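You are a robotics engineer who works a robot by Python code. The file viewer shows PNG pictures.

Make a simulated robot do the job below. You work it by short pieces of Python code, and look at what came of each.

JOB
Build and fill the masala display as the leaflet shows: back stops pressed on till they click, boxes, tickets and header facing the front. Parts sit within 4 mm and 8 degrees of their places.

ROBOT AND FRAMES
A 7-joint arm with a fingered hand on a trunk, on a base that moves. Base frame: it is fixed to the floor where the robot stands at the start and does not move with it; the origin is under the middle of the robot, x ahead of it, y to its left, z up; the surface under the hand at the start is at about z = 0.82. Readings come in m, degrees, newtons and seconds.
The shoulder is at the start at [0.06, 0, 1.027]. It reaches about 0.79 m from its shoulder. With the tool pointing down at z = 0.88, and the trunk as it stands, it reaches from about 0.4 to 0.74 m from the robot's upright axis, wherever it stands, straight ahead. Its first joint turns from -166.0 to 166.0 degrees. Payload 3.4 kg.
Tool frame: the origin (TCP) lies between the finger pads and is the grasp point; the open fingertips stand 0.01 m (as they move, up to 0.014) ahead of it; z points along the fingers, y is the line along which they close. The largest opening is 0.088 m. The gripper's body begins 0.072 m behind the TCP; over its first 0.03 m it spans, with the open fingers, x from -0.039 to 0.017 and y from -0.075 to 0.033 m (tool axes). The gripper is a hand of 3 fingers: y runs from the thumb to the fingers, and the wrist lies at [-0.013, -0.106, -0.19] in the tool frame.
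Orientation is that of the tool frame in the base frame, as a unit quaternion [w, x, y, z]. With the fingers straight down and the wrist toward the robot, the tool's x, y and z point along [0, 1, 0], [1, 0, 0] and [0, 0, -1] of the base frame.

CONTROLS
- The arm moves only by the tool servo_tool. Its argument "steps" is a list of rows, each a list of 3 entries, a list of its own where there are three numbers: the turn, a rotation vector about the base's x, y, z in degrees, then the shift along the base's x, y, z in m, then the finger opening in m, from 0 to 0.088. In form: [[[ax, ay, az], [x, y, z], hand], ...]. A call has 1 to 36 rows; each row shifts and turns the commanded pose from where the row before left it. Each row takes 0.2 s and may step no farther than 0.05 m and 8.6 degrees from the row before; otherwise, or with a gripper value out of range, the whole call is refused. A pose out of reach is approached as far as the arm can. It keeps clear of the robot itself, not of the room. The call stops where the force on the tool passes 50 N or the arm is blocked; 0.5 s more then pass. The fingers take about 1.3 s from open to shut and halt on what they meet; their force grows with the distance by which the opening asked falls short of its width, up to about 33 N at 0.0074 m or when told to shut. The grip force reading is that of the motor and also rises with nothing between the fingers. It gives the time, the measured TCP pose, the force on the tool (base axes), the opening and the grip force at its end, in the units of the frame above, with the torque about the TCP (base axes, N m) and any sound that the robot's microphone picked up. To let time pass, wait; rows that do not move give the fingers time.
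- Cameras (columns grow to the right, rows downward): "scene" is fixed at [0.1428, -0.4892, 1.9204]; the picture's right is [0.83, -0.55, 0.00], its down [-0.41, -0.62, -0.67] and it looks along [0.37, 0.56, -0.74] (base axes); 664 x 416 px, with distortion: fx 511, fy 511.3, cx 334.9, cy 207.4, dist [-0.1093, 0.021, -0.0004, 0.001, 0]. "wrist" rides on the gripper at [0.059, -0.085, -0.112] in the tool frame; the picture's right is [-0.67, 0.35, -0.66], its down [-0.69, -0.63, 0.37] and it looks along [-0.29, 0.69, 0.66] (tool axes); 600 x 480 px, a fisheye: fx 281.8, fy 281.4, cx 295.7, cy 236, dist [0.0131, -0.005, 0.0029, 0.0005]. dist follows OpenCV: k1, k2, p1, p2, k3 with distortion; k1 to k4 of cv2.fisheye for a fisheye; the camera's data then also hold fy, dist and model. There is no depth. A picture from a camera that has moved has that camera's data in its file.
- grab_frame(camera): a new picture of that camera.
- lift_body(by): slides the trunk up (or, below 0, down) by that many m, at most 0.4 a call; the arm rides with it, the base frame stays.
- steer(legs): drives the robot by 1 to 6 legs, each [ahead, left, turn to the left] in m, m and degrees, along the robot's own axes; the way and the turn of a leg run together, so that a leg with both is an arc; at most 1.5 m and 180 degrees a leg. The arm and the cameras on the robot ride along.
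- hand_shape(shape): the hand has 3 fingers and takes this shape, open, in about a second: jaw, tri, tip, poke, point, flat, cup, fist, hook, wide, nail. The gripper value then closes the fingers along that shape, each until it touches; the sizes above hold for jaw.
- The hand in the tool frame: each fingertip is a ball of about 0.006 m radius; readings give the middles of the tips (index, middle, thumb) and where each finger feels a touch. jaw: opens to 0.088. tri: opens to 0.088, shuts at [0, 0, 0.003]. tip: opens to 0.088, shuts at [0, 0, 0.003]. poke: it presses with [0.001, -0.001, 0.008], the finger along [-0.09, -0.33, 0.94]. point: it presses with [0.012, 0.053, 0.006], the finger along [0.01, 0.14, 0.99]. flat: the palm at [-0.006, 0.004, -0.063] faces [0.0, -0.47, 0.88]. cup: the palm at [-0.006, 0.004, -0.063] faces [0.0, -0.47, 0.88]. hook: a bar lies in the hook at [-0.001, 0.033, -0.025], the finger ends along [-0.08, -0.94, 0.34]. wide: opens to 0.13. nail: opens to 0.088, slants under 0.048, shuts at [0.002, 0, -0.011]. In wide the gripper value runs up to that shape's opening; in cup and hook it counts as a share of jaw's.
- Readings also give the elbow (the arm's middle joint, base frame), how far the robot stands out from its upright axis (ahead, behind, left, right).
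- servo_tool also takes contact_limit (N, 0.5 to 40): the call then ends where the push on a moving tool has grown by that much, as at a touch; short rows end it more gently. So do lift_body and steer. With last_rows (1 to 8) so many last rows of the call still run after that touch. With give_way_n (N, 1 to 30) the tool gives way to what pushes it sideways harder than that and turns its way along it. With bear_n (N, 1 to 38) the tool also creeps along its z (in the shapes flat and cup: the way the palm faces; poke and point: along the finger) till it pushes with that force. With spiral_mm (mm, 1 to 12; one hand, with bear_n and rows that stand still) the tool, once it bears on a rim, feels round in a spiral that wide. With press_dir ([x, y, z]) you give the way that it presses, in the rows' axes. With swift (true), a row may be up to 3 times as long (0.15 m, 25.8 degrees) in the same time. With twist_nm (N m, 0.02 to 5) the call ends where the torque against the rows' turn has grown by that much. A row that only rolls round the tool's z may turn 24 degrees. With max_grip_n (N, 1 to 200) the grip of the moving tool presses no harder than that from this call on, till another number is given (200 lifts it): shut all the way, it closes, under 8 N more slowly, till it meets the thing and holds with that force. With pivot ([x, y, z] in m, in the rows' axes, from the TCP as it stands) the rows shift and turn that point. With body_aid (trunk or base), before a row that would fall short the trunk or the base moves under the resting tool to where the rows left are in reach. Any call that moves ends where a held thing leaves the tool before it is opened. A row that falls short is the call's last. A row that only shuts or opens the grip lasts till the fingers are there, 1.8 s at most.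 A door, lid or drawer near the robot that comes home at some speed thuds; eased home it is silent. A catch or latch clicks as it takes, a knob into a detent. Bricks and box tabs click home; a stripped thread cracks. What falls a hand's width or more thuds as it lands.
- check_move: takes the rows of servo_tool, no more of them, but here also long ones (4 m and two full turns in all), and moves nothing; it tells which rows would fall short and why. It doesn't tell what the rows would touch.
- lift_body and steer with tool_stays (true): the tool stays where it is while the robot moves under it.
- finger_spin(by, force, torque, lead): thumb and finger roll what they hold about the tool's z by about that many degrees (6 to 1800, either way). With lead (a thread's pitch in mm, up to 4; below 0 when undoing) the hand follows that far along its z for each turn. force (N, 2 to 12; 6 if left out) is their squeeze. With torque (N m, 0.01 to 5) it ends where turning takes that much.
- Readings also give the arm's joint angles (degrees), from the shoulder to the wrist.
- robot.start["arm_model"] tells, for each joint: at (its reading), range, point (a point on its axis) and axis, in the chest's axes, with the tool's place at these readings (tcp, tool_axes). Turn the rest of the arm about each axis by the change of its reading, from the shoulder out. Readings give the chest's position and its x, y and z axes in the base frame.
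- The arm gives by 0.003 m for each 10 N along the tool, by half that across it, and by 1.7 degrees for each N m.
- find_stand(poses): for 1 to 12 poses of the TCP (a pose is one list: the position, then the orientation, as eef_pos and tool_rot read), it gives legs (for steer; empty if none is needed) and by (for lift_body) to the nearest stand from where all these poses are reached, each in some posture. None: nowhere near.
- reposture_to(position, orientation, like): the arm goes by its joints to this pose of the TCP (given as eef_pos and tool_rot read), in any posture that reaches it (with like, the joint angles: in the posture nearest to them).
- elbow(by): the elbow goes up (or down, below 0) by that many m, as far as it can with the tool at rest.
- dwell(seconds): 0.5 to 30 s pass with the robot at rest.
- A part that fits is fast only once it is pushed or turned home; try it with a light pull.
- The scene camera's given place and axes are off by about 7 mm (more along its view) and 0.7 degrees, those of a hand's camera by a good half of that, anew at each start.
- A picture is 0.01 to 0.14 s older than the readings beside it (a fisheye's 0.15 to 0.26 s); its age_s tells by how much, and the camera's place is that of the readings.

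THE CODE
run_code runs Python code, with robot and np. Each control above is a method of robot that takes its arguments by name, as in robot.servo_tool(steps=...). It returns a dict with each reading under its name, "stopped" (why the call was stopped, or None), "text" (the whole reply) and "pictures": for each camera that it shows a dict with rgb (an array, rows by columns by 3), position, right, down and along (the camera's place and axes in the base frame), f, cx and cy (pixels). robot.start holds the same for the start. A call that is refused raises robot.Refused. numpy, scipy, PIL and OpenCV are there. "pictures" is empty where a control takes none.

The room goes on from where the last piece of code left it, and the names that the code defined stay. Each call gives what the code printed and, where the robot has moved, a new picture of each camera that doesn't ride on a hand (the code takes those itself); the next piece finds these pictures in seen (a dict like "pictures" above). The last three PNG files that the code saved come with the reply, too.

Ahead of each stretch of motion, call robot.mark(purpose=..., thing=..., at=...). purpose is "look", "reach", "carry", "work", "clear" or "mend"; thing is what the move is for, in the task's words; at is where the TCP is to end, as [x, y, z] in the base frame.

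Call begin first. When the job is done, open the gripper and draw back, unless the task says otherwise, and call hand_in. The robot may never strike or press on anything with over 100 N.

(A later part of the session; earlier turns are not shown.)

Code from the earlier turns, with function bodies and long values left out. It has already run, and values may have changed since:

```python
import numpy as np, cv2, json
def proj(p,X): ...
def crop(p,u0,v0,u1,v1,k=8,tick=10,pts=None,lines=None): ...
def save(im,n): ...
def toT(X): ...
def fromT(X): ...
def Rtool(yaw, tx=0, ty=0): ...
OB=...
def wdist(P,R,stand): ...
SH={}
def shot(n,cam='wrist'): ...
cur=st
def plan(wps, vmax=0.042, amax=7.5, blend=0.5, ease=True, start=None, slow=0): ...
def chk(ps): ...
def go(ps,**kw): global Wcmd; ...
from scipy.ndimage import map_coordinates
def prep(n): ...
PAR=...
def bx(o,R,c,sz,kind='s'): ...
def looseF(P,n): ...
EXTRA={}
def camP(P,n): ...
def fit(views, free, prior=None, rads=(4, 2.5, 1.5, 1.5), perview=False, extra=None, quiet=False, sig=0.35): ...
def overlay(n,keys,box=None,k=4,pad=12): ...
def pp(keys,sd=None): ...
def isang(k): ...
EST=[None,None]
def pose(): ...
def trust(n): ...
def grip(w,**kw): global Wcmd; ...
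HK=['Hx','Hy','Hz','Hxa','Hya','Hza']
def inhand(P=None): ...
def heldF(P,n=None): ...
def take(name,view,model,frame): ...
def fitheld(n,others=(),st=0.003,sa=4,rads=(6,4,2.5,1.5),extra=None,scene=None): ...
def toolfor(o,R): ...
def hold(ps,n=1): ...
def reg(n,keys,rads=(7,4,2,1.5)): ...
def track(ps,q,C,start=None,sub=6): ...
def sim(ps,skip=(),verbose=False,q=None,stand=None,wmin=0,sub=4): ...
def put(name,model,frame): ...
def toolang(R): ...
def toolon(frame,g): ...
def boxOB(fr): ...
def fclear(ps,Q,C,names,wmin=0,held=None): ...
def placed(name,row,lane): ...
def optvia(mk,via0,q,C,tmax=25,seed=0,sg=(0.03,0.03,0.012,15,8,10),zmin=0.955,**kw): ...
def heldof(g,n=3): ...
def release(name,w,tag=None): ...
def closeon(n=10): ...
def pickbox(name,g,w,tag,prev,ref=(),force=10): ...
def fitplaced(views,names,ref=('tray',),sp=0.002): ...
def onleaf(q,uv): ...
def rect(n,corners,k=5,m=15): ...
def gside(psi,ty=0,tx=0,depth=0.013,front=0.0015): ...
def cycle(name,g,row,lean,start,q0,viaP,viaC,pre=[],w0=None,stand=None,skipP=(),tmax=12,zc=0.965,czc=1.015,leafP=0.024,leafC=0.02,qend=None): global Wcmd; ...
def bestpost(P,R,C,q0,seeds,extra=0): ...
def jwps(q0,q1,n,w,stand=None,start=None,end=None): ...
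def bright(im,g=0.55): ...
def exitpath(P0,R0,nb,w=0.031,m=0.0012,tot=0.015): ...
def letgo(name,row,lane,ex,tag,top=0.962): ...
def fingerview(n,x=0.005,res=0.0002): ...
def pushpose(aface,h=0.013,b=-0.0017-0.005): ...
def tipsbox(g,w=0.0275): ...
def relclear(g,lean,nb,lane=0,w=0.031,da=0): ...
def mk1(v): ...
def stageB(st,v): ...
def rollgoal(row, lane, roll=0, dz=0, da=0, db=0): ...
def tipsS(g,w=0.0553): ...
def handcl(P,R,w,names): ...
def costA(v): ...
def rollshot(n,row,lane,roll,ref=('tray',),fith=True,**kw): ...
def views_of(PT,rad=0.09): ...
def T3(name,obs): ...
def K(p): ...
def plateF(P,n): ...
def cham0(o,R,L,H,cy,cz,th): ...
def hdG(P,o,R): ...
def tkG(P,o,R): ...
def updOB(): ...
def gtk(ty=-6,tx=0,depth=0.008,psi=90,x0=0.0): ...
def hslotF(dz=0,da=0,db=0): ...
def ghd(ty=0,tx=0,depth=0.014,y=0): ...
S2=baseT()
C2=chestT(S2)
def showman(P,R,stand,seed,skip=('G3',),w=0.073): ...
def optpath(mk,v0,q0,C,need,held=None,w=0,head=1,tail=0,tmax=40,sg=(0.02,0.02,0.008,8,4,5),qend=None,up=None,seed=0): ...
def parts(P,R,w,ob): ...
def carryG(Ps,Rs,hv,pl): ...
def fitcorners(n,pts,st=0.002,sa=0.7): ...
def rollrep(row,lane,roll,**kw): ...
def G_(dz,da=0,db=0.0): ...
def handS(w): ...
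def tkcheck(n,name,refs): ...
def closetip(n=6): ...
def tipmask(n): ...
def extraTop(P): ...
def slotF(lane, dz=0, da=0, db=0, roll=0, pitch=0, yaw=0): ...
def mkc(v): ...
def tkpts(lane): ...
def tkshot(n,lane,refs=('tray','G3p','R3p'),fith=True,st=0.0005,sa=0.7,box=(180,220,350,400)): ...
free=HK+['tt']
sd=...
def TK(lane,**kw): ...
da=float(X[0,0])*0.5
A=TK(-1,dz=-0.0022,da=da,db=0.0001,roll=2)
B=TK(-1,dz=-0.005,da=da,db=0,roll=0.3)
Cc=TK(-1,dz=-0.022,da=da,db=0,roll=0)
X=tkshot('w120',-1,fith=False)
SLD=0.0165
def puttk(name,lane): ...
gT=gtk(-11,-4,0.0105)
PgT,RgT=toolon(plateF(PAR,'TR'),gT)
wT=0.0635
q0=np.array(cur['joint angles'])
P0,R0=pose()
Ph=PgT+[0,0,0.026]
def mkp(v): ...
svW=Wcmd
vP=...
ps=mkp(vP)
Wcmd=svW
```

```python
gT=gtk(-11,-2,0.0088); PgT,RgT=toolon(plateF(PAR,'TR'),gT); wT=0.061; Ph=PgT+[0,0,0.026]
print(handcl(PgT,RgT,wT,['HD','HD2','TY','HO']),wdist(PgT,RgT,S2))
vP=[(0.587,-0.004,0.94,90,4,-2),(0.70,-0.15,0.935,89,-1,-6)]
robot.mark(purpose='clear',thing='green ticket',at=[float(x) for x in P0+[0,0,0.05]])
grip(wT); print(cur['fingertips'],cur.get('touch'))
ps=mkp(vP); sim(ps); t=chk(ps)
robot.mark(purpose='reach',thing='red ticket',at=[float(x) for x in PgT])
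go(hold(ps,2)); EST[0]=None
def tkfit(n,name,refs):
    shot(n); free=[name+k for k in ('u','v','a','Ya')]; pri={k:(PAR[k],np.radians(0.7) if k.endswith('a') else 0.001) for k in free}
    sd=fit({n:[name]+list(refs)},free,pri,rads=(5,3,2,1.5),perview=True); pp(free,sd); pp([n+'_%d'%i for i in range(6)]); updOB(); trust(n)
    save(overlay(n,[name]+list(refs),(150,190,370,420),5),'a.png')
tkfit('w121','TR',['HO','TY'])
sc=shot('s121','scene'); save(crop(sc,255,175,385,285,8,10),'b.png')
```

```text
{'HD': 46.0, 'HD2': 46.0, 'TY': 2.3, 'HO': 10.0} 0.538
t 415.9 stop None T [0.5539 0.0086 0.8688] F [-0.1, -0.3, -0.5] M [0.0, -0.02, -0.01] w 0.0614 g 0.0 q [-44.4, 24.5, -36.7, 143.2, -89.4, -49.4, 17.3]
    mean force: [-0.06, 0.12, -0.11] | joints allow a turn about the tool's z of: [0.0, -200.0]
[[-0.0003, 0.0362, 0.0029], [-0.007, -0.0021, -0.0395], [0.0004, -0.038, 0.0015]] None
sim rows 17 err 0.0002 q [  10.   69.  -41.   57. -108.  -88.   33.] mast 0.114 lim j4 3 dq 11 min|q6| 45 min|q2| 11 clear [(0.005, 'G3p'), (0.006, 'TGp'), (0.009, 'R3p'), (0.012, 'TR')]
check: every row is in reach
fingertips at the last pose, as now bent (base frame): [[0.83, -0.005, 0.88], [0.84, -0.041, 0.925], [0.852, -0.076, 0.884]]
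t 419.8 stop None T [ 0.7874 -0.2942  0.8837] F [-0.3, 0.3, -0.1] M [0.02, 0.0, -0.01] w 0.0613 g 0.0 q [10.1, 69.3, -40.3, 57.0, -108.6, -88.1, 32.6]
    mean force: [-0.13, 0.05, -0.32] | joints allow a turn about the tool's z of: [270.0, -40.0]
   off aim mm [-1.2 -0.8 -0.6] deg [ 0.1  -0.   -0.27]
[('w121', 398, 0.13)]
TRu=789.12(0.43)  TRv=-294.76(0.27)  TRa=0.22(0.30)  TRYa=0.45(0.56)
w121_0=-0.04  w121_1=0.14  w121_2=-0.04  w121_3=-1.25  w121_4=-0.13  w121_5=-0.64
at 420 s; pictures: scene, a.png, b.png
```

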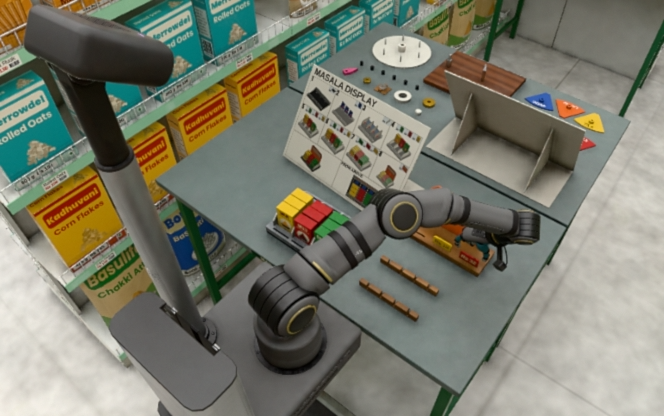

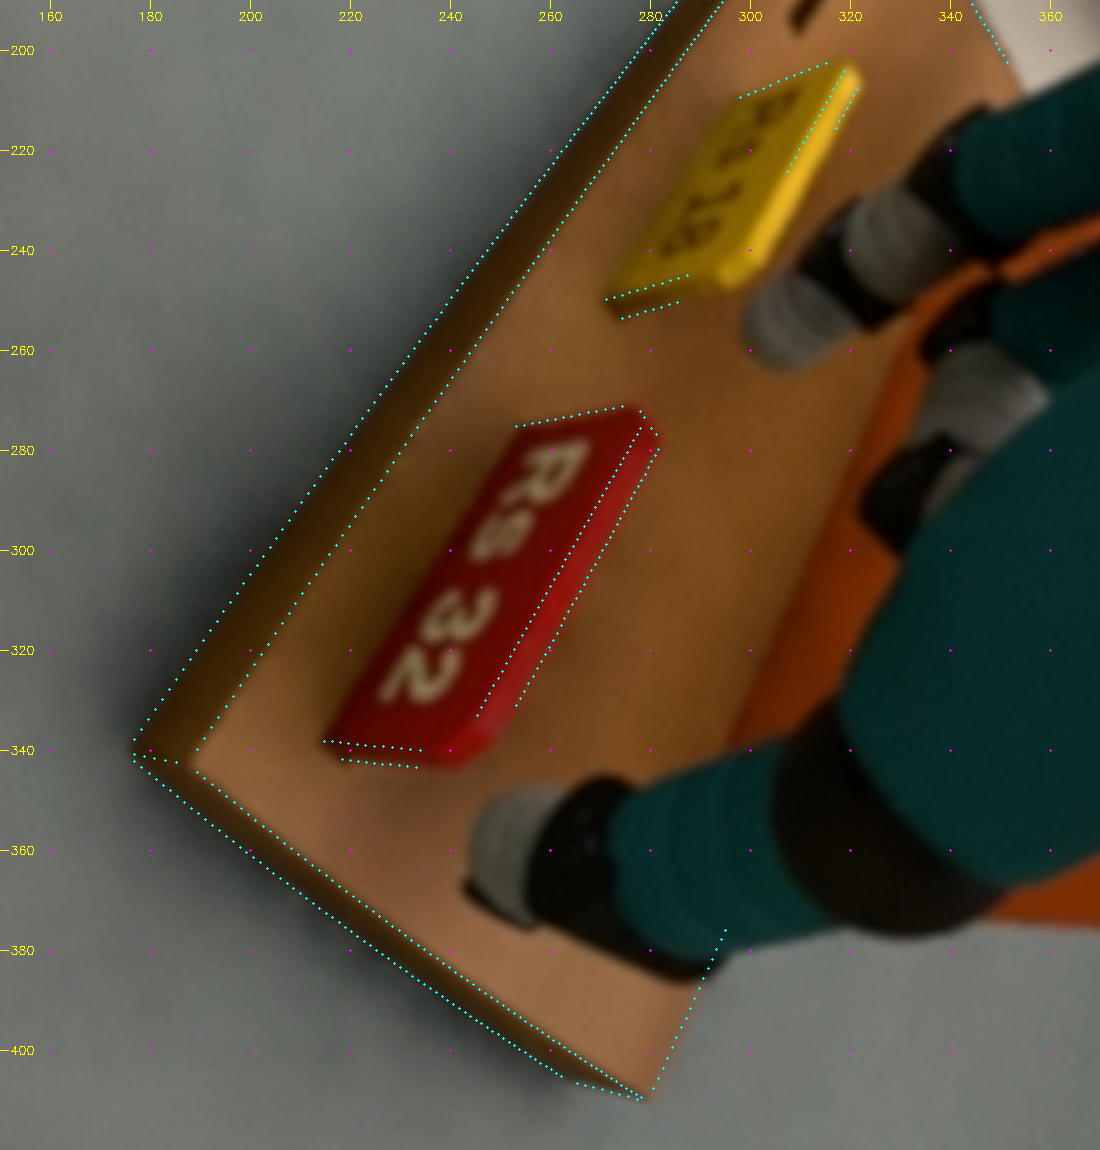

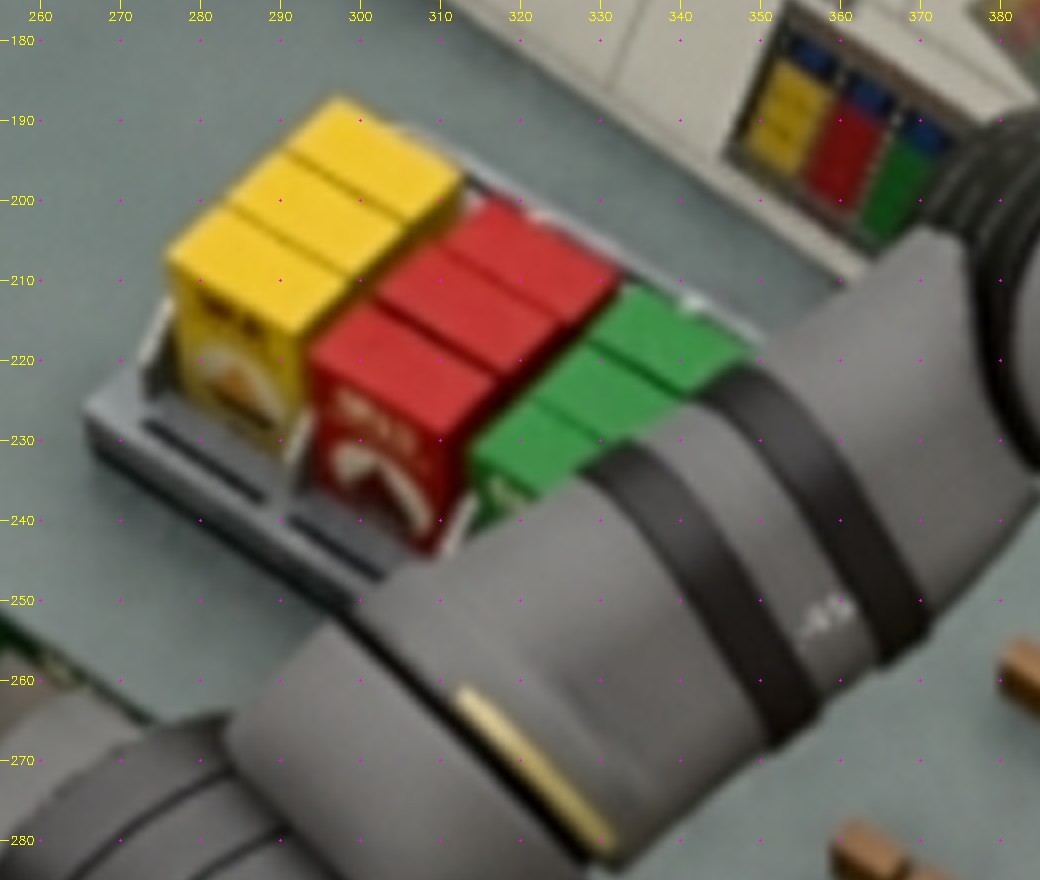

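```python
def tkpick(name,g,w,tag,refs):
    o,Rb=plateF(PAR,name); Pg,_=toolon((o,Rb),g); Rg=looseF(PAR,name)[1]@g[1]
    ps=plan([(Pg+[0,0,0.017],Rg,w),(Pg,Rg,w)],vmax=0.006,blend=0,ease=False); sim(ps)
    go(hold(ps,2),contact_limit=2.5)
    if cur['stopped']: return False
    X=tkcheck(tag+'a',name,refs)
    if np.abs(X[:,0]).max()>0.0013 or X[:,2].max()>-0.006 or abs(X[:,1].sum())>0.003: return False
    closetip(6)
    shot(tag+'b'); tipmask(tag+'b'); reg(tag+'b',list(refs),rads=(3,2,1.5)); take(name,tag+'b',tkG,plateF(PAR,name)); EXTRA.pop(name)
    fitheld(tag+'b',rads=(2,1.5),st=0.0006,sa=0.8); save(overlay(tag+'b',['H']+list(refs),(190,200,370,410),5),'a.png')
    tc=cur.get('touch'); return bool(tc and tc[0] is not None and tc[2] is not None and 0.045<cur['width']<0.056)
ok=tkpick('TR',gT,wT,'w122',['HO','TY']); print(ok)
```

```text
sim rows 5 err 0.0 q [  11.   72.  -39.   56. -107.  -85.   31.] mast 0.114 lim j6 28 dq 1 min|q6| 85 min|q2| 70 clear [(0.001, 'TR'), (0.003, 'TY'), (0.01, 'HO')]
t 421.5 stop None T [ 0.7886 -0.2973  0.8576] F [1.0, -0.7, -0.6] M [0.01, 0.0, 0.01] w 0.0613 g 0.0 q [11.0, 72.5, -39.2, 56.0, -107.3, -85.7, 30.7]
    mean force: [-0.2, -0.38, 0.01] | joints allow a turn about the tool's z of: [270.0, -30.0]
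   off aim mm [-0.3 -2.6 -0.7] deg [-0.03 -0.06  0.48]
[('w122a', 363, 0.14)]
w122a_0=-0.03  w122a_1=0.18  w122a_2=0.09  w122a_3=-1.43  w122a_4=0.64  w122a_5=-0.42
index, thumb in ticket frame (from top) mm [[0.0, 36.2, -10.7], [-0.3, -37.0, -7.2]] [[-0.0003, 0.0362, 0.0029], [-0.007, -0.0021, -0.0395], [0.0007, -0.0365, 0.0009]]
t 422.9 stop None T [ 0.7886 -0.2949  0.8569] F [0.0, 0.9, 1.3] M [0.02, 0.02, 0.01] w 0.0507 g 5.8 q [10.9, 72.5, -39.2, 56.1, -107.3, -85.7, 30.7]
    mean force: [-0.14, 0.36, -0.07] | touch: [[-0.0006, 0.0273, 0.0039], -, [-0.0001, -0.0268, 0.003]] | joints allow a turn about the tool's z of: [270.0, -30.0]
[[0.0006, 0.0312, 0.0042], [-0.0076, -0.0031, -0.0453], [-0.0001, -0.0314, 0.0025]] [[-0.0006, 0.0273, 0.0039], None, [-0.0001, -0.0268, 0.003]]
[('w122b', 320, 0.12)]
w122b_0=0.02  w122b_1=0.10  w122b_2=0.00  w122b_3=-0.31  w122b_4=-0.13  w122b_5=-0.28
[('w122b', 66, 0.34)]
Hx=6.72(0.40)  Hy=0.44(0.39)  Hz=36.39(0.44)  Hxa=-0.05(0.55)  Hya=0.07(0.61)  Hza=0.11(0.48)
held origin T [ 0.7893 -0.2953  0.8206] rot(T) [ 0.33  0.51 -0.05]
True
at 423 s; pictures: scene, a.png
```

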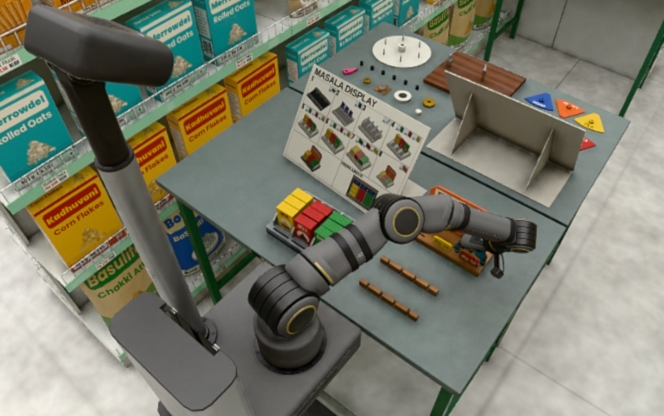

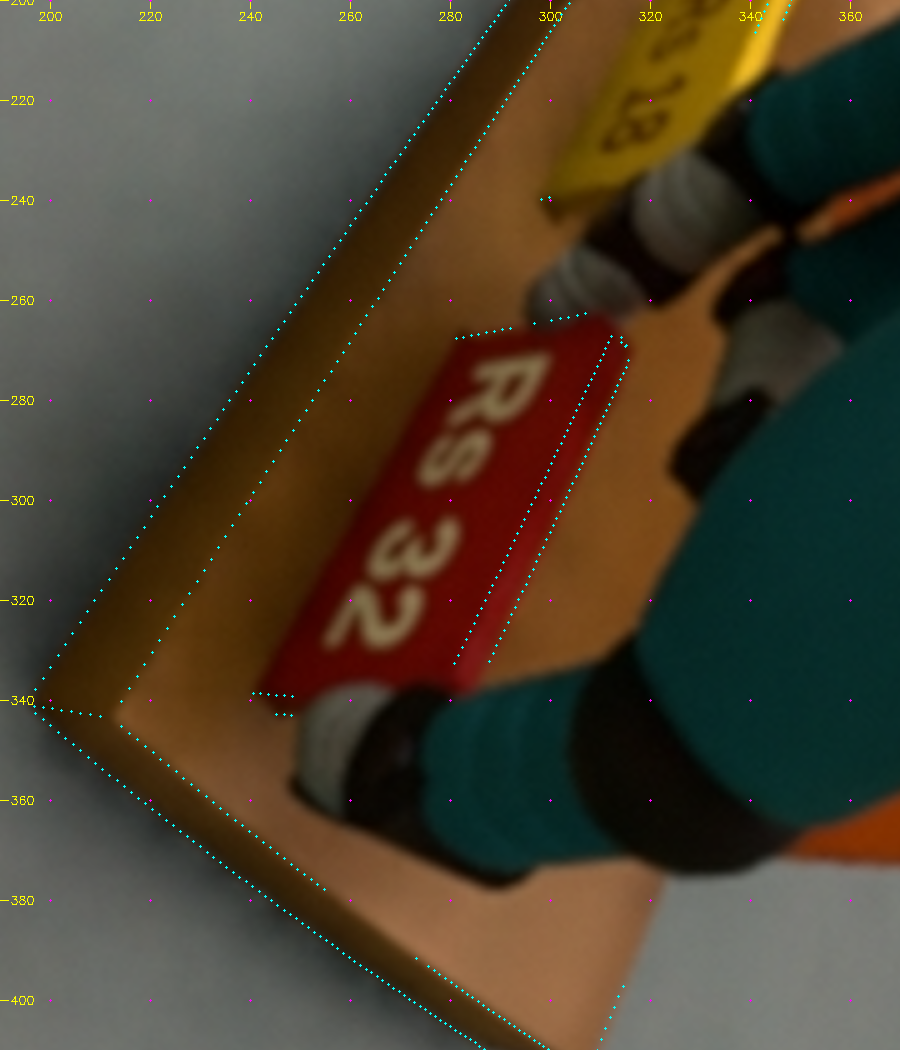

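```python
def tkcarry(name,lane,vias,tag,refs,run=True):
    EST[0]=None; q0=np.array(cur['joint angles']); P0,R0=pose()
    o_,R_=inhand(); gg=np.array([(0,b,c) for b in np.linspace(-1,1,5) for c in (0,0.5,1)])*[0,PAR['tL']/2,PAR['tH']]; held=o_+gg@R_.T
    hv=toolfor(*slotF(lane,dz=0.0075,da=-0.0015,db=0.002,roll=3))
    pre=[(P0+[0,0,z],R0,0.0) for z in (0.003,0.008,0.015,0.023)]
    wps=[(P0+fromT([-0.006,0.002,0.04]),R0,0.0)]+[(fromT(x[:3]),Rtool(*x[3:]),0.0) for x in vias]+[(hv[0]+fromT([-0.002,0,0.072]),Rtool(*(toolang(hv[1])+[0,0,3])),0.0),(hv[0]+fromT([-0.001,0,0.025]),hv[1],0.0),(hv[0],hv[1],0.0)]
    ps=pre+plan(wps,vmax=0.032,amax=7.0,blend=0.4,start=pre[-1][:2],slow=1)
    sim(ps[4:],wmin=0.053,q=track(pre,q0,C2)[-1][0]); t=chk(ps)
    Q=np.array([a[0] for a in track(ps,q0,C2,sub=2)]); cl=fclear(ps[3:],Q[3:],C2,[k for k in OB if k not in('table','tray','HO','railF')],0.053,held); print(sorted((round(float(v),4),k) for k,v in cl.items())[:7])
    if not run or 'every row is in reach' not in t or min(cl.values())<0.003: return False
    robot.mark(purpose='carry',thing={'TR':'red','TY':'yellow'}[name]+' ticket',at=[float(x) for x in toolfor(*slotF(lane,dz=-SLD))[0]])
    go(hold(ps,2)); tkshot(tag,lane,refs=refs,st=0.001,sa=1.5); return True
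ok=tkcarry('TR',0,[(0.72,-0.17,0.94,90,-1,-8),(0.62,-0.01,0.978,90,2,-6)],'w123',('tray','R3p','TGp'))
```

```text
sim rows 20 err 0.0002 q [-58.  17. -34. 144. -78. -39.  19.] mast 0.113 lim j4 3 dq 13 min|q6| 33 min|q2| 0 clear [(0.005, 'R3p'), (0.008, 'H-railF'), (0.009, 'H-d3'), (0.01, 'H-d2')]
check: every row is in reach
fingertips at the last pose, as now bent (base frame): [[0.495, 0.272, 0.891], [0.502, 0.238, 0.94], [0.513, 0.212, 0.891]]
[(0.0049, 'R3p'), (0.0105, 'd3'), (0.0106, 'TGp'), (0.0119, 'd2'), (0.0132, 'Y3p'), (0.0151, 'G3p'), (0.018, 'TY')]
t 428.3 stop None T [0.554  0.0774 0.8948] F [0.2, 0.6, 0.3] M [0.04, -0.02, -0.02] w 0.0497 g 6.0 q [-59.3, 16.8, -35.6, 144.4, -78.2, -38.6, 19.5]
    mean force: [0.22, -0.53, 0.3] | touch: [[-0.0002, 0.0265, 0.0033], -, [0.0001, -0.0281, 0.0028]] | joints allow a turn about the tool's z of: [0.0, -180.0]
   off aim mm [2.1 0.5 1. ] deg [-0.19 -0.25 -0.31]
[('w123', 394, 0.26)]
w123_0=0.21  w123_1=-0.15  w123_2=0.11  w123_3=-0.92  w123_4=1.09  w123_5=-0.76
[('w123', 119, 0.27)]
Hx=6.53(0.24)  Hy=-0.72(0.38)  Hz=35.99(0.54)  Hxa=-0.13(0.55)  Hya=0.78(0.35)  Hza=-0.46(0.40)
held origin T [0.5535 0.0783 0.8576] rot(T) [-0.86  0.39  2.87]
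right corner [-1.01  2.1   8.35] left corner [-0.18  2.03 11.02] ypr [-0.88  0.39  2.87]
at 428 s; pictures: scene, a.png, b.png
```

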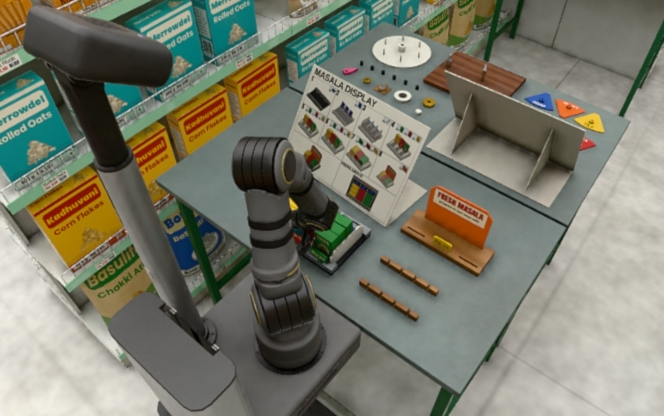

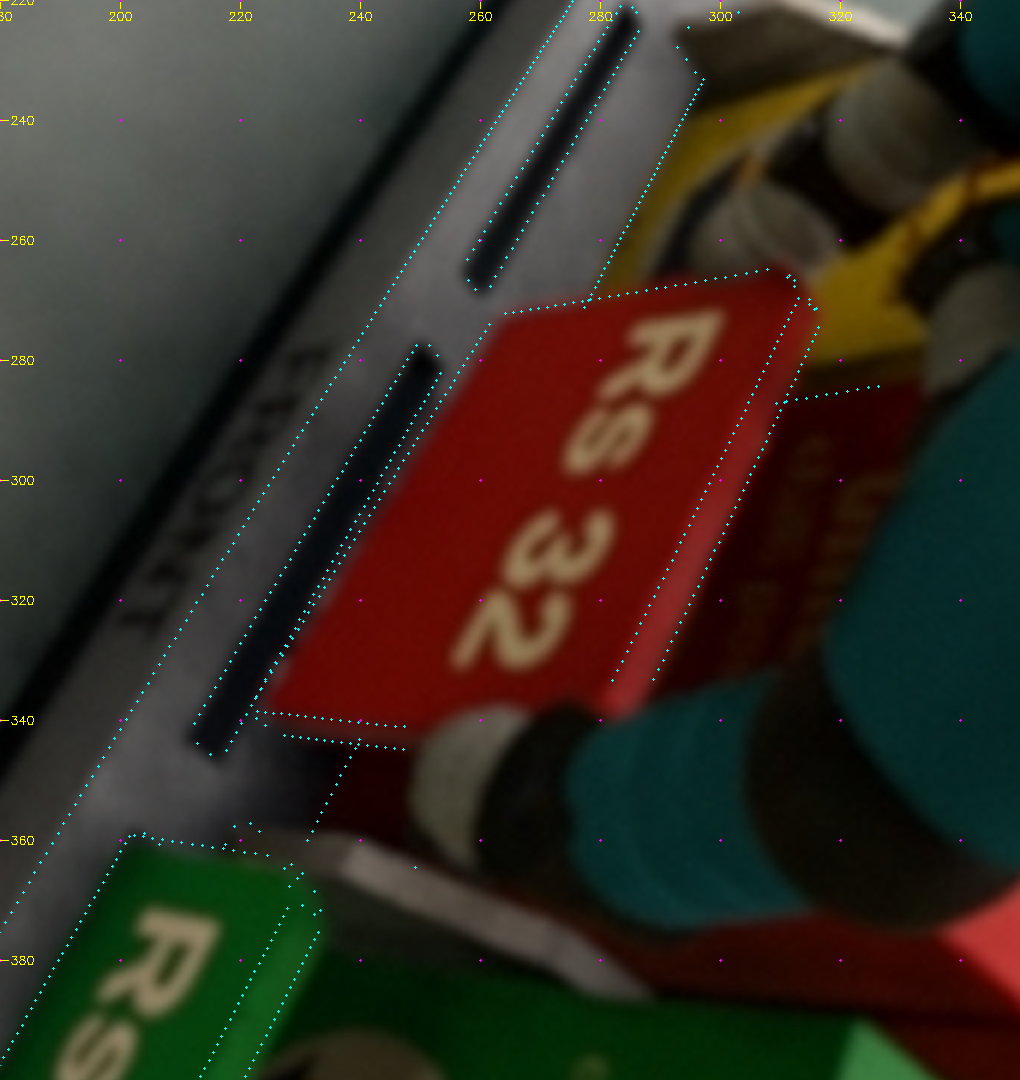

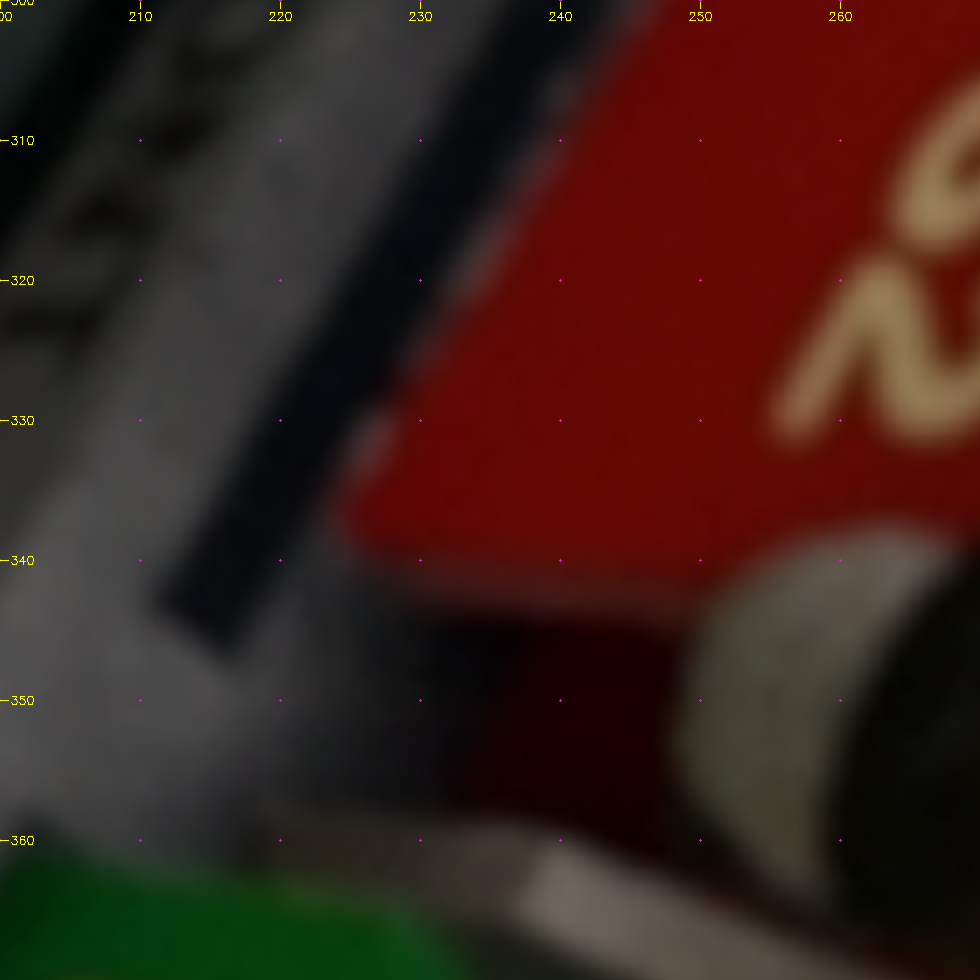

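```python
def edgeprof(n,fs=(-0.8,-0.3,0.3,0.8)):
    q=camP(PAR,n); o,R=heldF(PAR); L=PAR['tL']/2
    a=proj(q,np.array([o-R[:,0]*PAR['tt']/2+R[:,1]*L*f for f in np.linspace(-0.95,0.95,40)])); tg=a[-1]-a[0]; tg/=np.linalg.norm(tg); nr=np.array([-tg[1],tg[0]])
    if nr[0]<0: nr=-nr
    d=np.arange(-4,4.1,0.5)
    for seg_ in (slice(0,10),slice(15,25),slice(30,40)):
        pos=a[seg_,None,:]+nr*d[None,:,None]; I=np.stack([map_coordinates(q['rgb'][...,k].astype(float),[pos[...,1],pos[...,0]],order=1) for k in range(3)],-1).mean(0)
        for k in range(3): print('RGB'[k],' '.join('%3d'%x for x in I[:,k]))
        print()
    print(' ',' '.join('%3.0f'%(x*10) for x in d))
edgeprof('w123')
```

```text
R   7   7   7   8  10  14  21  30  41  52  62  71  77  82  85  88  90
G  10   9   9  10  10  12  16  20  24  26  26  24  21  16  12  10   8
B  13  13  13  13  14  15  18  22  26  27  27  24  20  15  10   7   5

R   7   8  10  14  20  27  35  44  52  61  69  76  82  87  90  93  96
G  10  11  12  16  20  24  28  30  29  28  25  21  16  12   9   7   6
B  13  13  15  18  22  26  30  32  31  29  25  20  15  10   6   4   3

R  55  57  60  64  68  73  76  80  83  85  88  89  90  92  94  96  98
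G  54  57  60  63  66  69  69  67  63  56  48  38  29  21  16  12  11
B  55  58  60  64  67  69  69  67  63  56  47  37  26  17  11   7   5

  -40 -35 -30 -25 -20 -15 -10  -5   0   5  10  15  20  25  30  35  40
at 428 s; pictures: none, as the robot has not moved
```

```python
def chromafit(n,kind,rads=(3,2,1.5),st=0.001,sa=1.5):
    p=prep(n); L=p['lin']; c={'R':L[...,0]-L[...,1],'G':L[...,1]-L[...,0],'Y':L[...,1]-L[...,2],'O':L[...,0]-L[...,2]}[kind]
    p['lin']=np.stack([c,c,0.3*L.mean(-1)],-1)
    try: fitheld(n,rads=rads,st=st,sa=sa)
    finally: p['lin']=L
PAR.update(zip(HK,[0.00672,-0.0003,0.03639,0,np.radians(0.07),0]))
chromafit('w123','R',st=0.0007,sa=1.0); X=tkpts(0); edgeprof('w123')
save(overlay('w123',['H','tray'],(200,250,330,360),8),'a.png')
```

```text
[('w123', 111, 0.18)]
Hx=5.81(0.18)  Hy=-0.27(0.31)  Hz=35.92(0.44)  Hxa=0.47(0.47)  Hya=-0.42(0.26)  Hza=0.13(0.31)
held origin T [0.5542 0.0787 0.8578] rot(T) [-0.34 -0.84  3.47]
right corner [-0.04  2.55  8.3 ] left corner [ 0.24  2.45 11.53] ypr [-0.35 -0.84  3.47]
R   7   8  12  18  26  37  48  59  68  76  81  84  87  89  91  92  92
G   9  10  11  14  18  23  26  27  26  22  18  14  10   8   7   7   6
B  13  13  14  17  21  25  27  28  26  22  17  12   8   5   4   4   3

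R  11  15  22  29  37  46  54  62  70  77  83  88  91  94  96  97  98
G  13  17  21  25  28  30  30  27  24  20  15  11   9   7   7   6   6
B  16  19  23  28  31  31  31  28  24  19  14   9   6   4   3   2   2

R  62  66  70  74  77  80  83  86  88  89  91  92  94  96  98 100 101
G  62  65  68  70  70  69  64  58  50  40  31  23  16  13  11  11  11
B  62  65  68  70  70  69  64  58  49  39  28  19  12   8   5   4   4

  -40 -35 -30 -25 -20 -15 -10  -5   0   5  10  15  20  25  30  35  40
at 428 s; pictures: a.png
```

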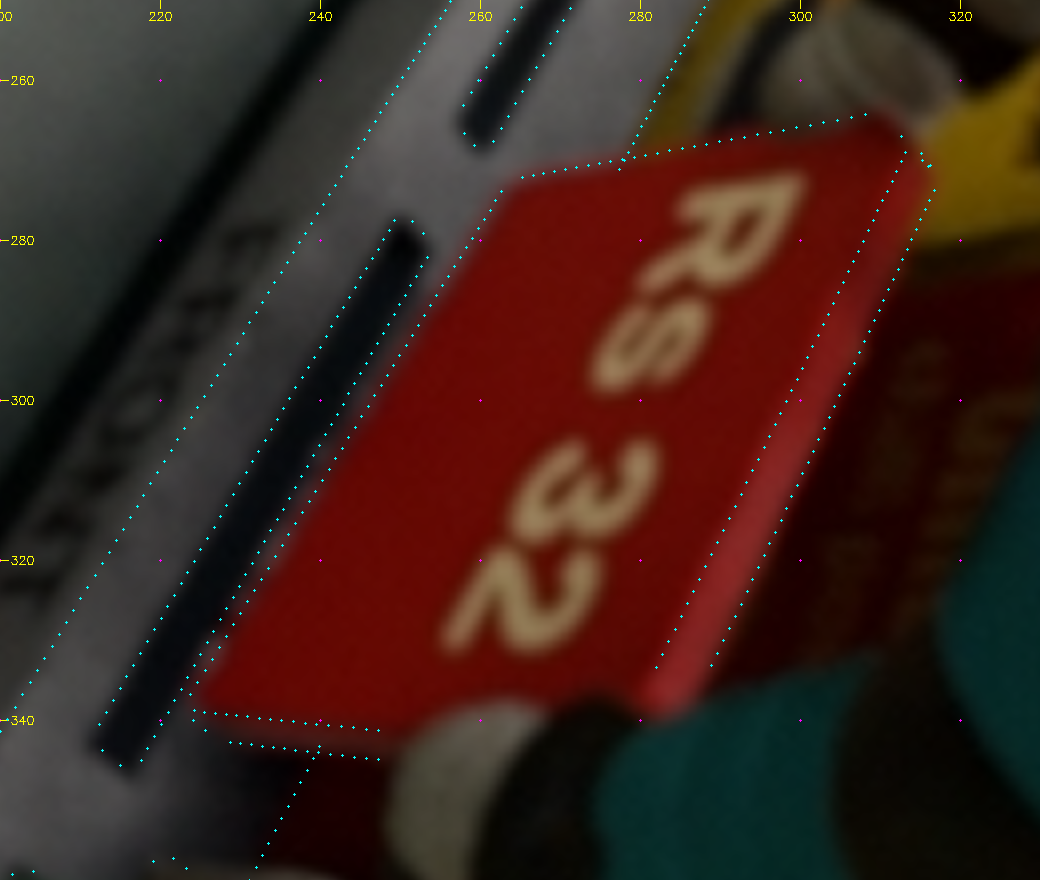

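```python
A=TK(0,dz=0.003,da=0.0005,db=0.0015,roll=3); B=TK(0,dz=-0.0020,da=0.0005,db=0.0012,roll=3)
ps=plan([(A[0],A[1],0.)],vmax=0.002,blend=0,ease=False)+plan([(B[0],B[1],0.)],vmax=0.0012,blend=0,ease=False,start=A)
go(hold(ps,2),contact_limit=1.8); X=tkshot('w124',0,refs=('tray','R3p','TGp'),fith=False)
def textshift(a,b,box=(255,270,305,335)):
    x0,y0,x1,y1=box; A_=SH[a]['rgb'][y0:y1,x0:x1,1].astype(np.float32); B_=SH[b]['rgb'][y0:y1,x0:x1,1].astype(np.float32)
    M=np.eye(2,3,dtype=np.float32); cc,M=cv2.findTransformECC(A_,B_,M,cv2.MOTION_EUCLIDEAN,(3,100,1e-6),None,3)
    c=np.array([(x1-x0)/2,(y1-y0)/2,1]); print('text shift px',np.round(M@c-c[:2],2),'rot',round(float(np.degrees(np.arctan2(M[1,0],M[0,0]))),2),'cc',round(cc,3))
textshift('w123','w124',(262,275,298,335))
```

```text
t 430.6 stop None T [0.5535 0.0758 0.8838] F [-0.3, 0.0, -0.1] M [0.0, 0.0, 0.05] w 0.0497 g 5.8 q [-58.2, 20.2, -35.0, 143.2, -77.7, -40.7, 18.9]
    mean force: [-0.1, 0.13, 0.04] | touch: [[-0.0002, 0.0274, 0.0029], -, [-0.0007, -0.0281, 0.0032]] | joints allow a turn about the tool's z of: [10.0, -190.0]
   off aim mm [ 0.1 -1.5  0.1] deg [-0.02  0.36  0.21]
[('w124', 380, 0.33)]
w124_0=0.25  w124_1=-0.11  w124_2=0.10  w124_3=-1.04  w124_4=0.91  w124_5=-1.52
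right corner [ 0.94  1.65 -2.02] left corner [0.75 1.56 0.98] ypr [0.21 0.14 3.22]
text shift px [ 0.02 -0.04] rot -0.09 cc 0.978
at 431 s; pictures: scene, a.png, b.png
```

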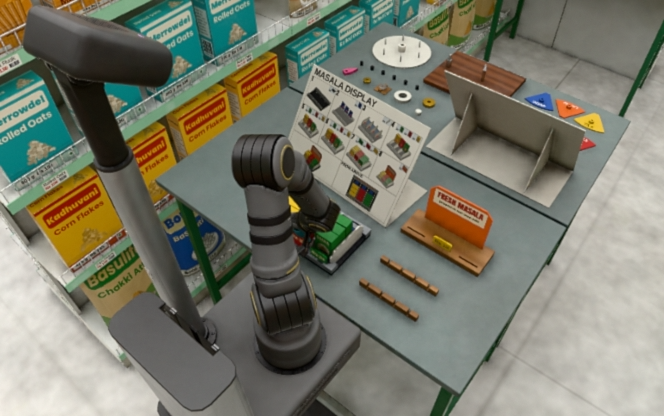

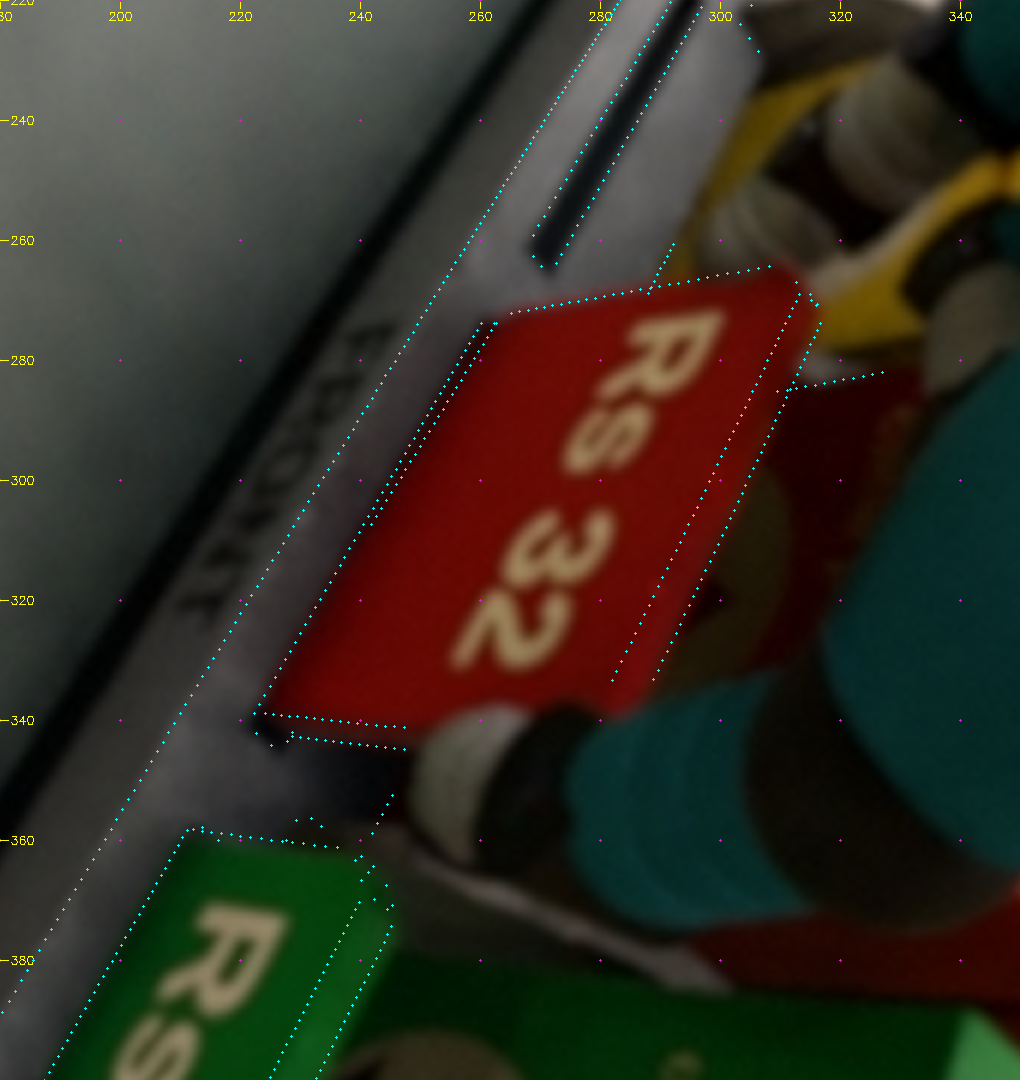

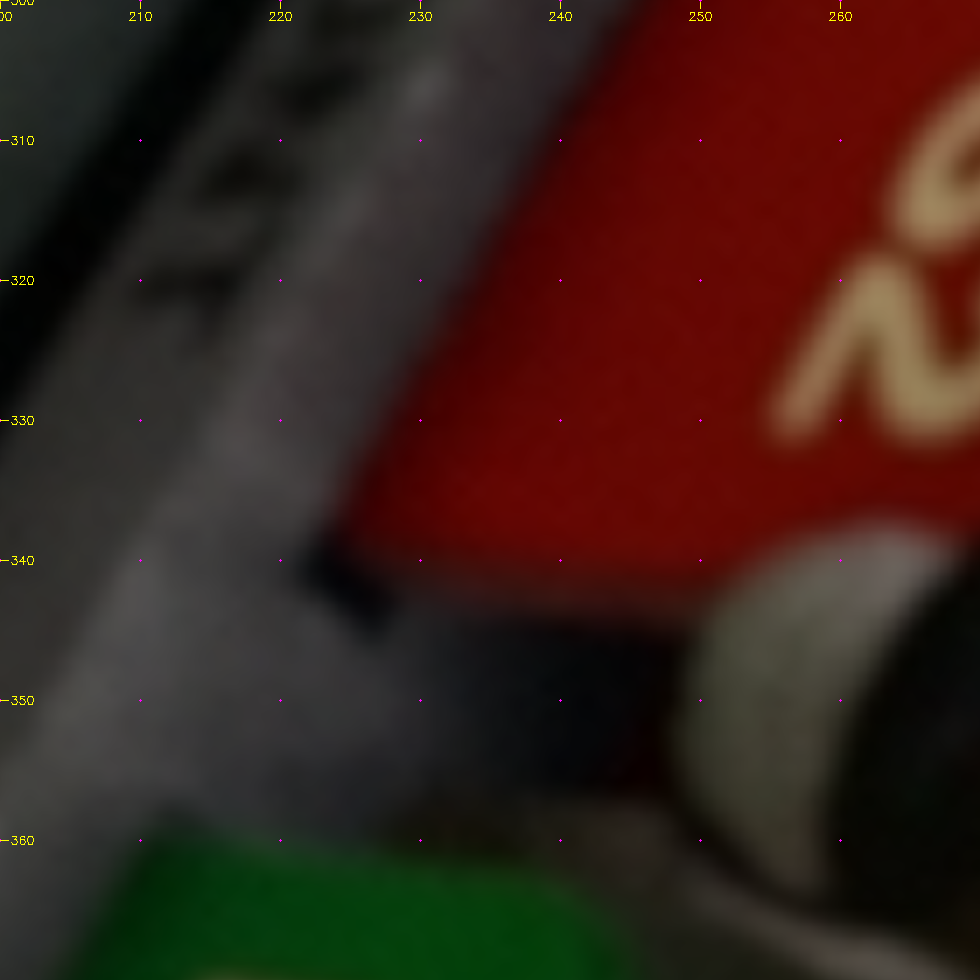

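```python
da=0.0007
A=TK(0,dz=-0.0024,da=da,db=0.0001,roll=2.2); B=TK(0,dz=-0.005,da=da,db=0,roll=0.4); Cc=TK(0,dz=-0.0088,da=da,db=0,roll=0)
ps=plan([(A[0],A[1],0.)],vmax=0.001,amax=0.6,blend=0,ease=False)+plan([(B[0],B[1],0.)],vmax=0.001,amax=0.6,blend=0,ease=False,start=A)+plan([(Cc[0],Cc[1],0.)],vmax=0.002,blend=0,ease=False,start=B)
go(hold(ps,2),contact_limit=2.5); X=tkshot('w125',0,refs=('tray','R3p','TGp'),fith=False); textshift('w123','w125',(262,275,298,335))
print(handcl(*pose(),0.0497,['TGp','d2','d3','R3p']))
```

```text
t 433.0 stop None T [0.5528 0.0774 0.8761] F [-0.6, 0.7, -0.5] M [0.0, -0.01, 0.03] w 0.0497 g 6.6 q [-59.6, 21.1, -34.0, 142.5, -76.4, -37.2, 19.5]
    mean force: [0.3, 0.7, 0.39] | touch: [[-0.0003, 0.0274, 0.0032], -, [-0.0007, -0.0289, 0.0034]] | joints allow a turn about the tool's z of: [10.0, -190.0]
   off aim mm [-0.8 -0.5  0.7] deg [ 0.19 -0.01 -0.41]
[('w125', 377, 0.29)]
w125_0=0.26  w125_1=-0.14  w125_2=0.05  w125_3=0.35  w125_4=0.73  w125_5=-1.09
right corner [ 0.54 -0.41 -9.06] left corner [ 0.81 -0.41 -8.71] ypr [-0.3  -0.2   0.37]
text shift px [ 0.04 -0.02] rot -0.01 cc 0.974
{'TGp': 2.1, 'd2': 5.5, 'd3': 4.1, 'R3p': 3.0}
at 433 s; pictures: scene, a.png, b.png
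```

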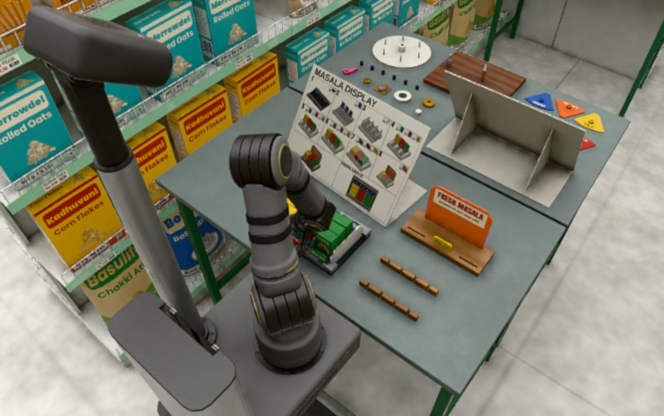

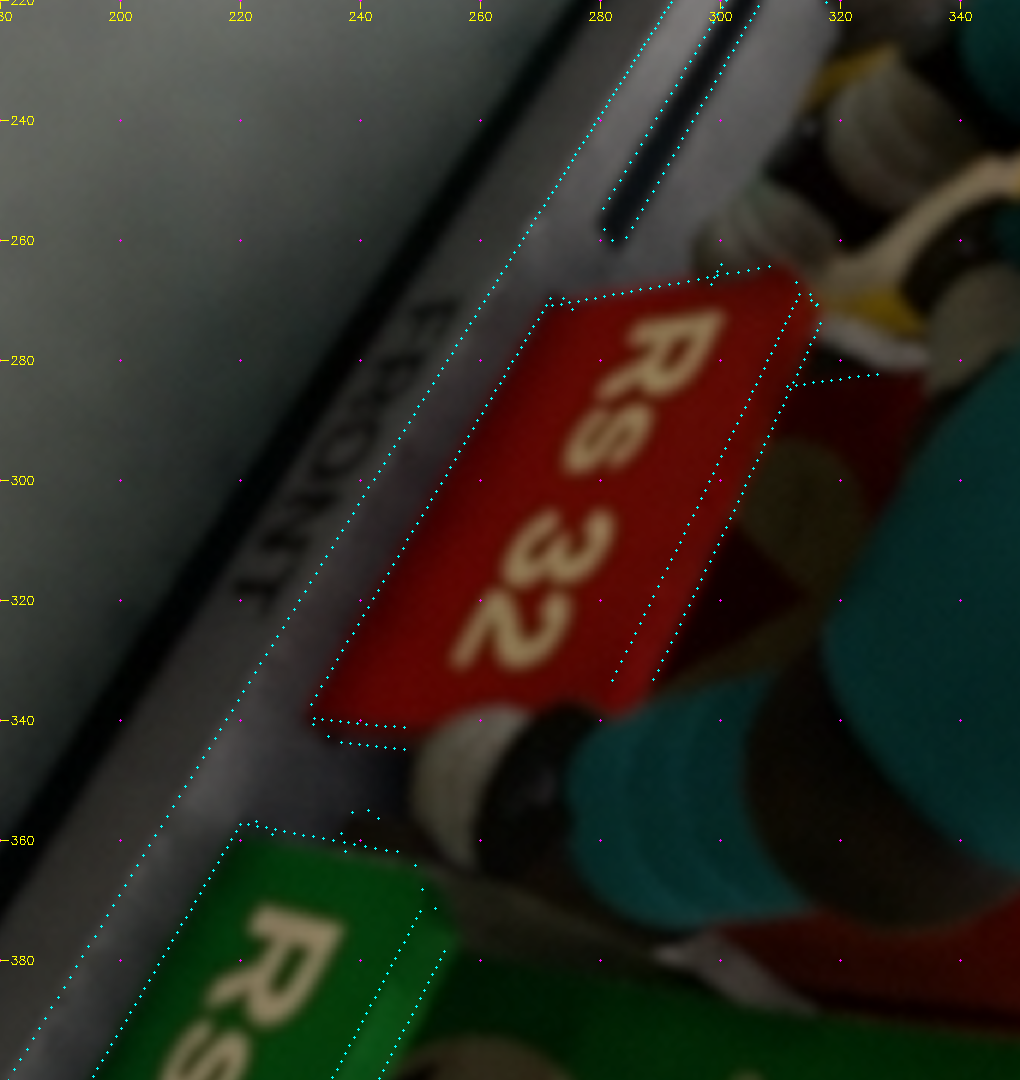

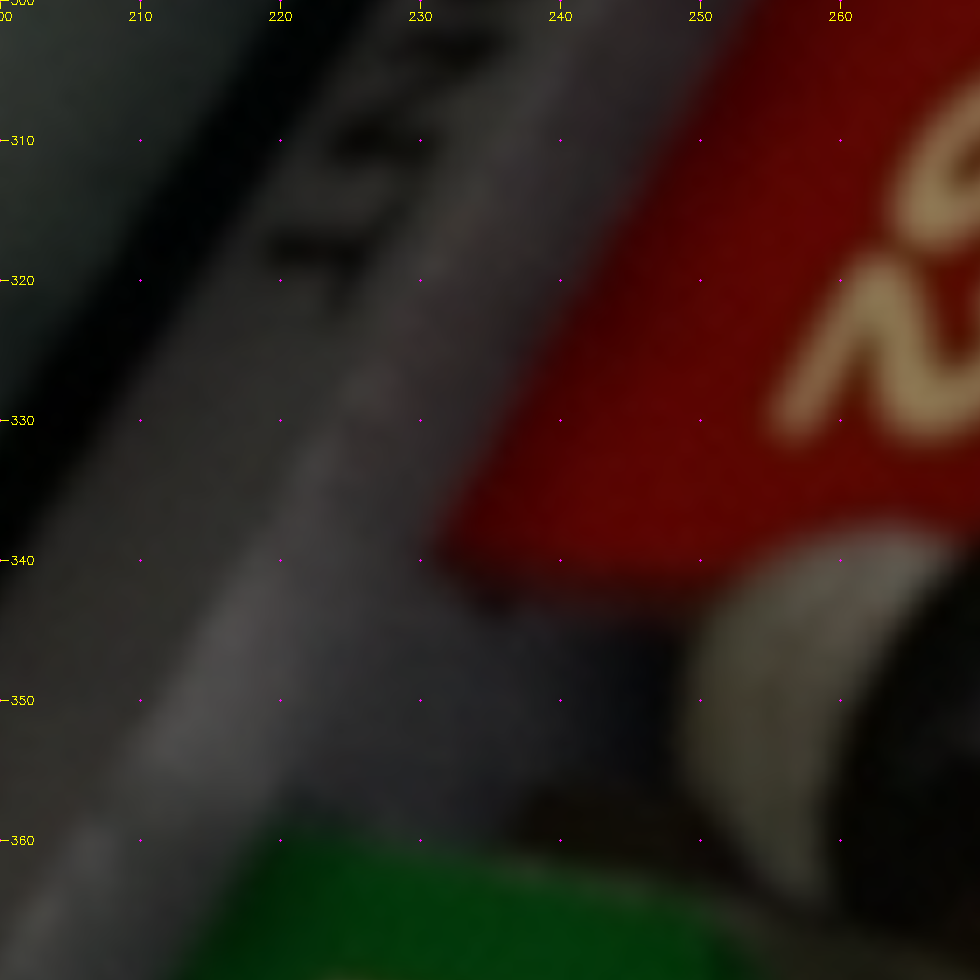

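```python
P0,R0=pose(); robot.mark(purpose='clear',thing='red ticket',at=[float(x) for x in P0+[0,0,0.05]])
go([(P0+fromT([0,0.0008,0]),R0,0.056),(P0+fromT([0,0.0016,0]),R0,0.060),(P0+fromT([0,0.0016,0]),R0,0.060),(P0+fromT([0,0.0016,0]),R0,0.060)])
print(cur['fingertips'],cur.get('touch'))
puttk('TR',0); shot('w126'); tipmask('w126'); reg('w126',['tray','R3p'],rads=(4,3,2,1.5)); trust('w126')
def tkplaced(views,names,refs=('tray',)):
    ks=[b+k for b in names for k in ('y','z','Ya')]; pri={k:(PAR[k],np.radians(1) if k.endswith('a') else (0.0005 if k[-1]=='y' else 0.003)) for k in ks}
    sd=fit({n:list(names)+list(refs) for n in views},ks,pri,rads=(3,2,1.5)); pp(ks,sd)
save(overlay('w126',['TRp','TGp','tray'],(180,220,350,420),6),'a.png')
tkplaced(['w126'],['TRp','TGp'])
```

```text
t 434.6 stop None T [0.5527 0.079  0.8762] F [0.1, 0.5, -0.1] M [-0.01, -0.02, 0.03] w 0.0615 g 0.1 q [-59.8, 21.1, -33.7, 142.3, -76.2, -36.9, 19.8]
    mean force: [-0.01, -0.04, 0.63] | joints allow a turn about the tool's z of: [10.0, -190.0]
   off aim mm [-0.8  0.1  0.8] deg [-0.18  0.19 -0.11]
[[-0.0009, 0.0355, 0.003], [-0.0071, -0.0026, -0.0397], [-0.0005, -0.0357, 0.0037]] None
[('w126', 294, 0.17)]
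w126_0=0.04  w126_1=0.06  w126_2=0.08  w126_3=0.16  w126_4=0.13  w126_5=-1.59
[('w126', 425, 0.19)]
TRpy=-0.17(0.27)  TRpz=11.39(0.48)  TRpYa=0.54(0.55)  TGpy=-66.44(0.13)  TGpz=13.08(0.47)  TGpYa=-1.51(0.52)
at 435 s; pictures: scene, a.png
```

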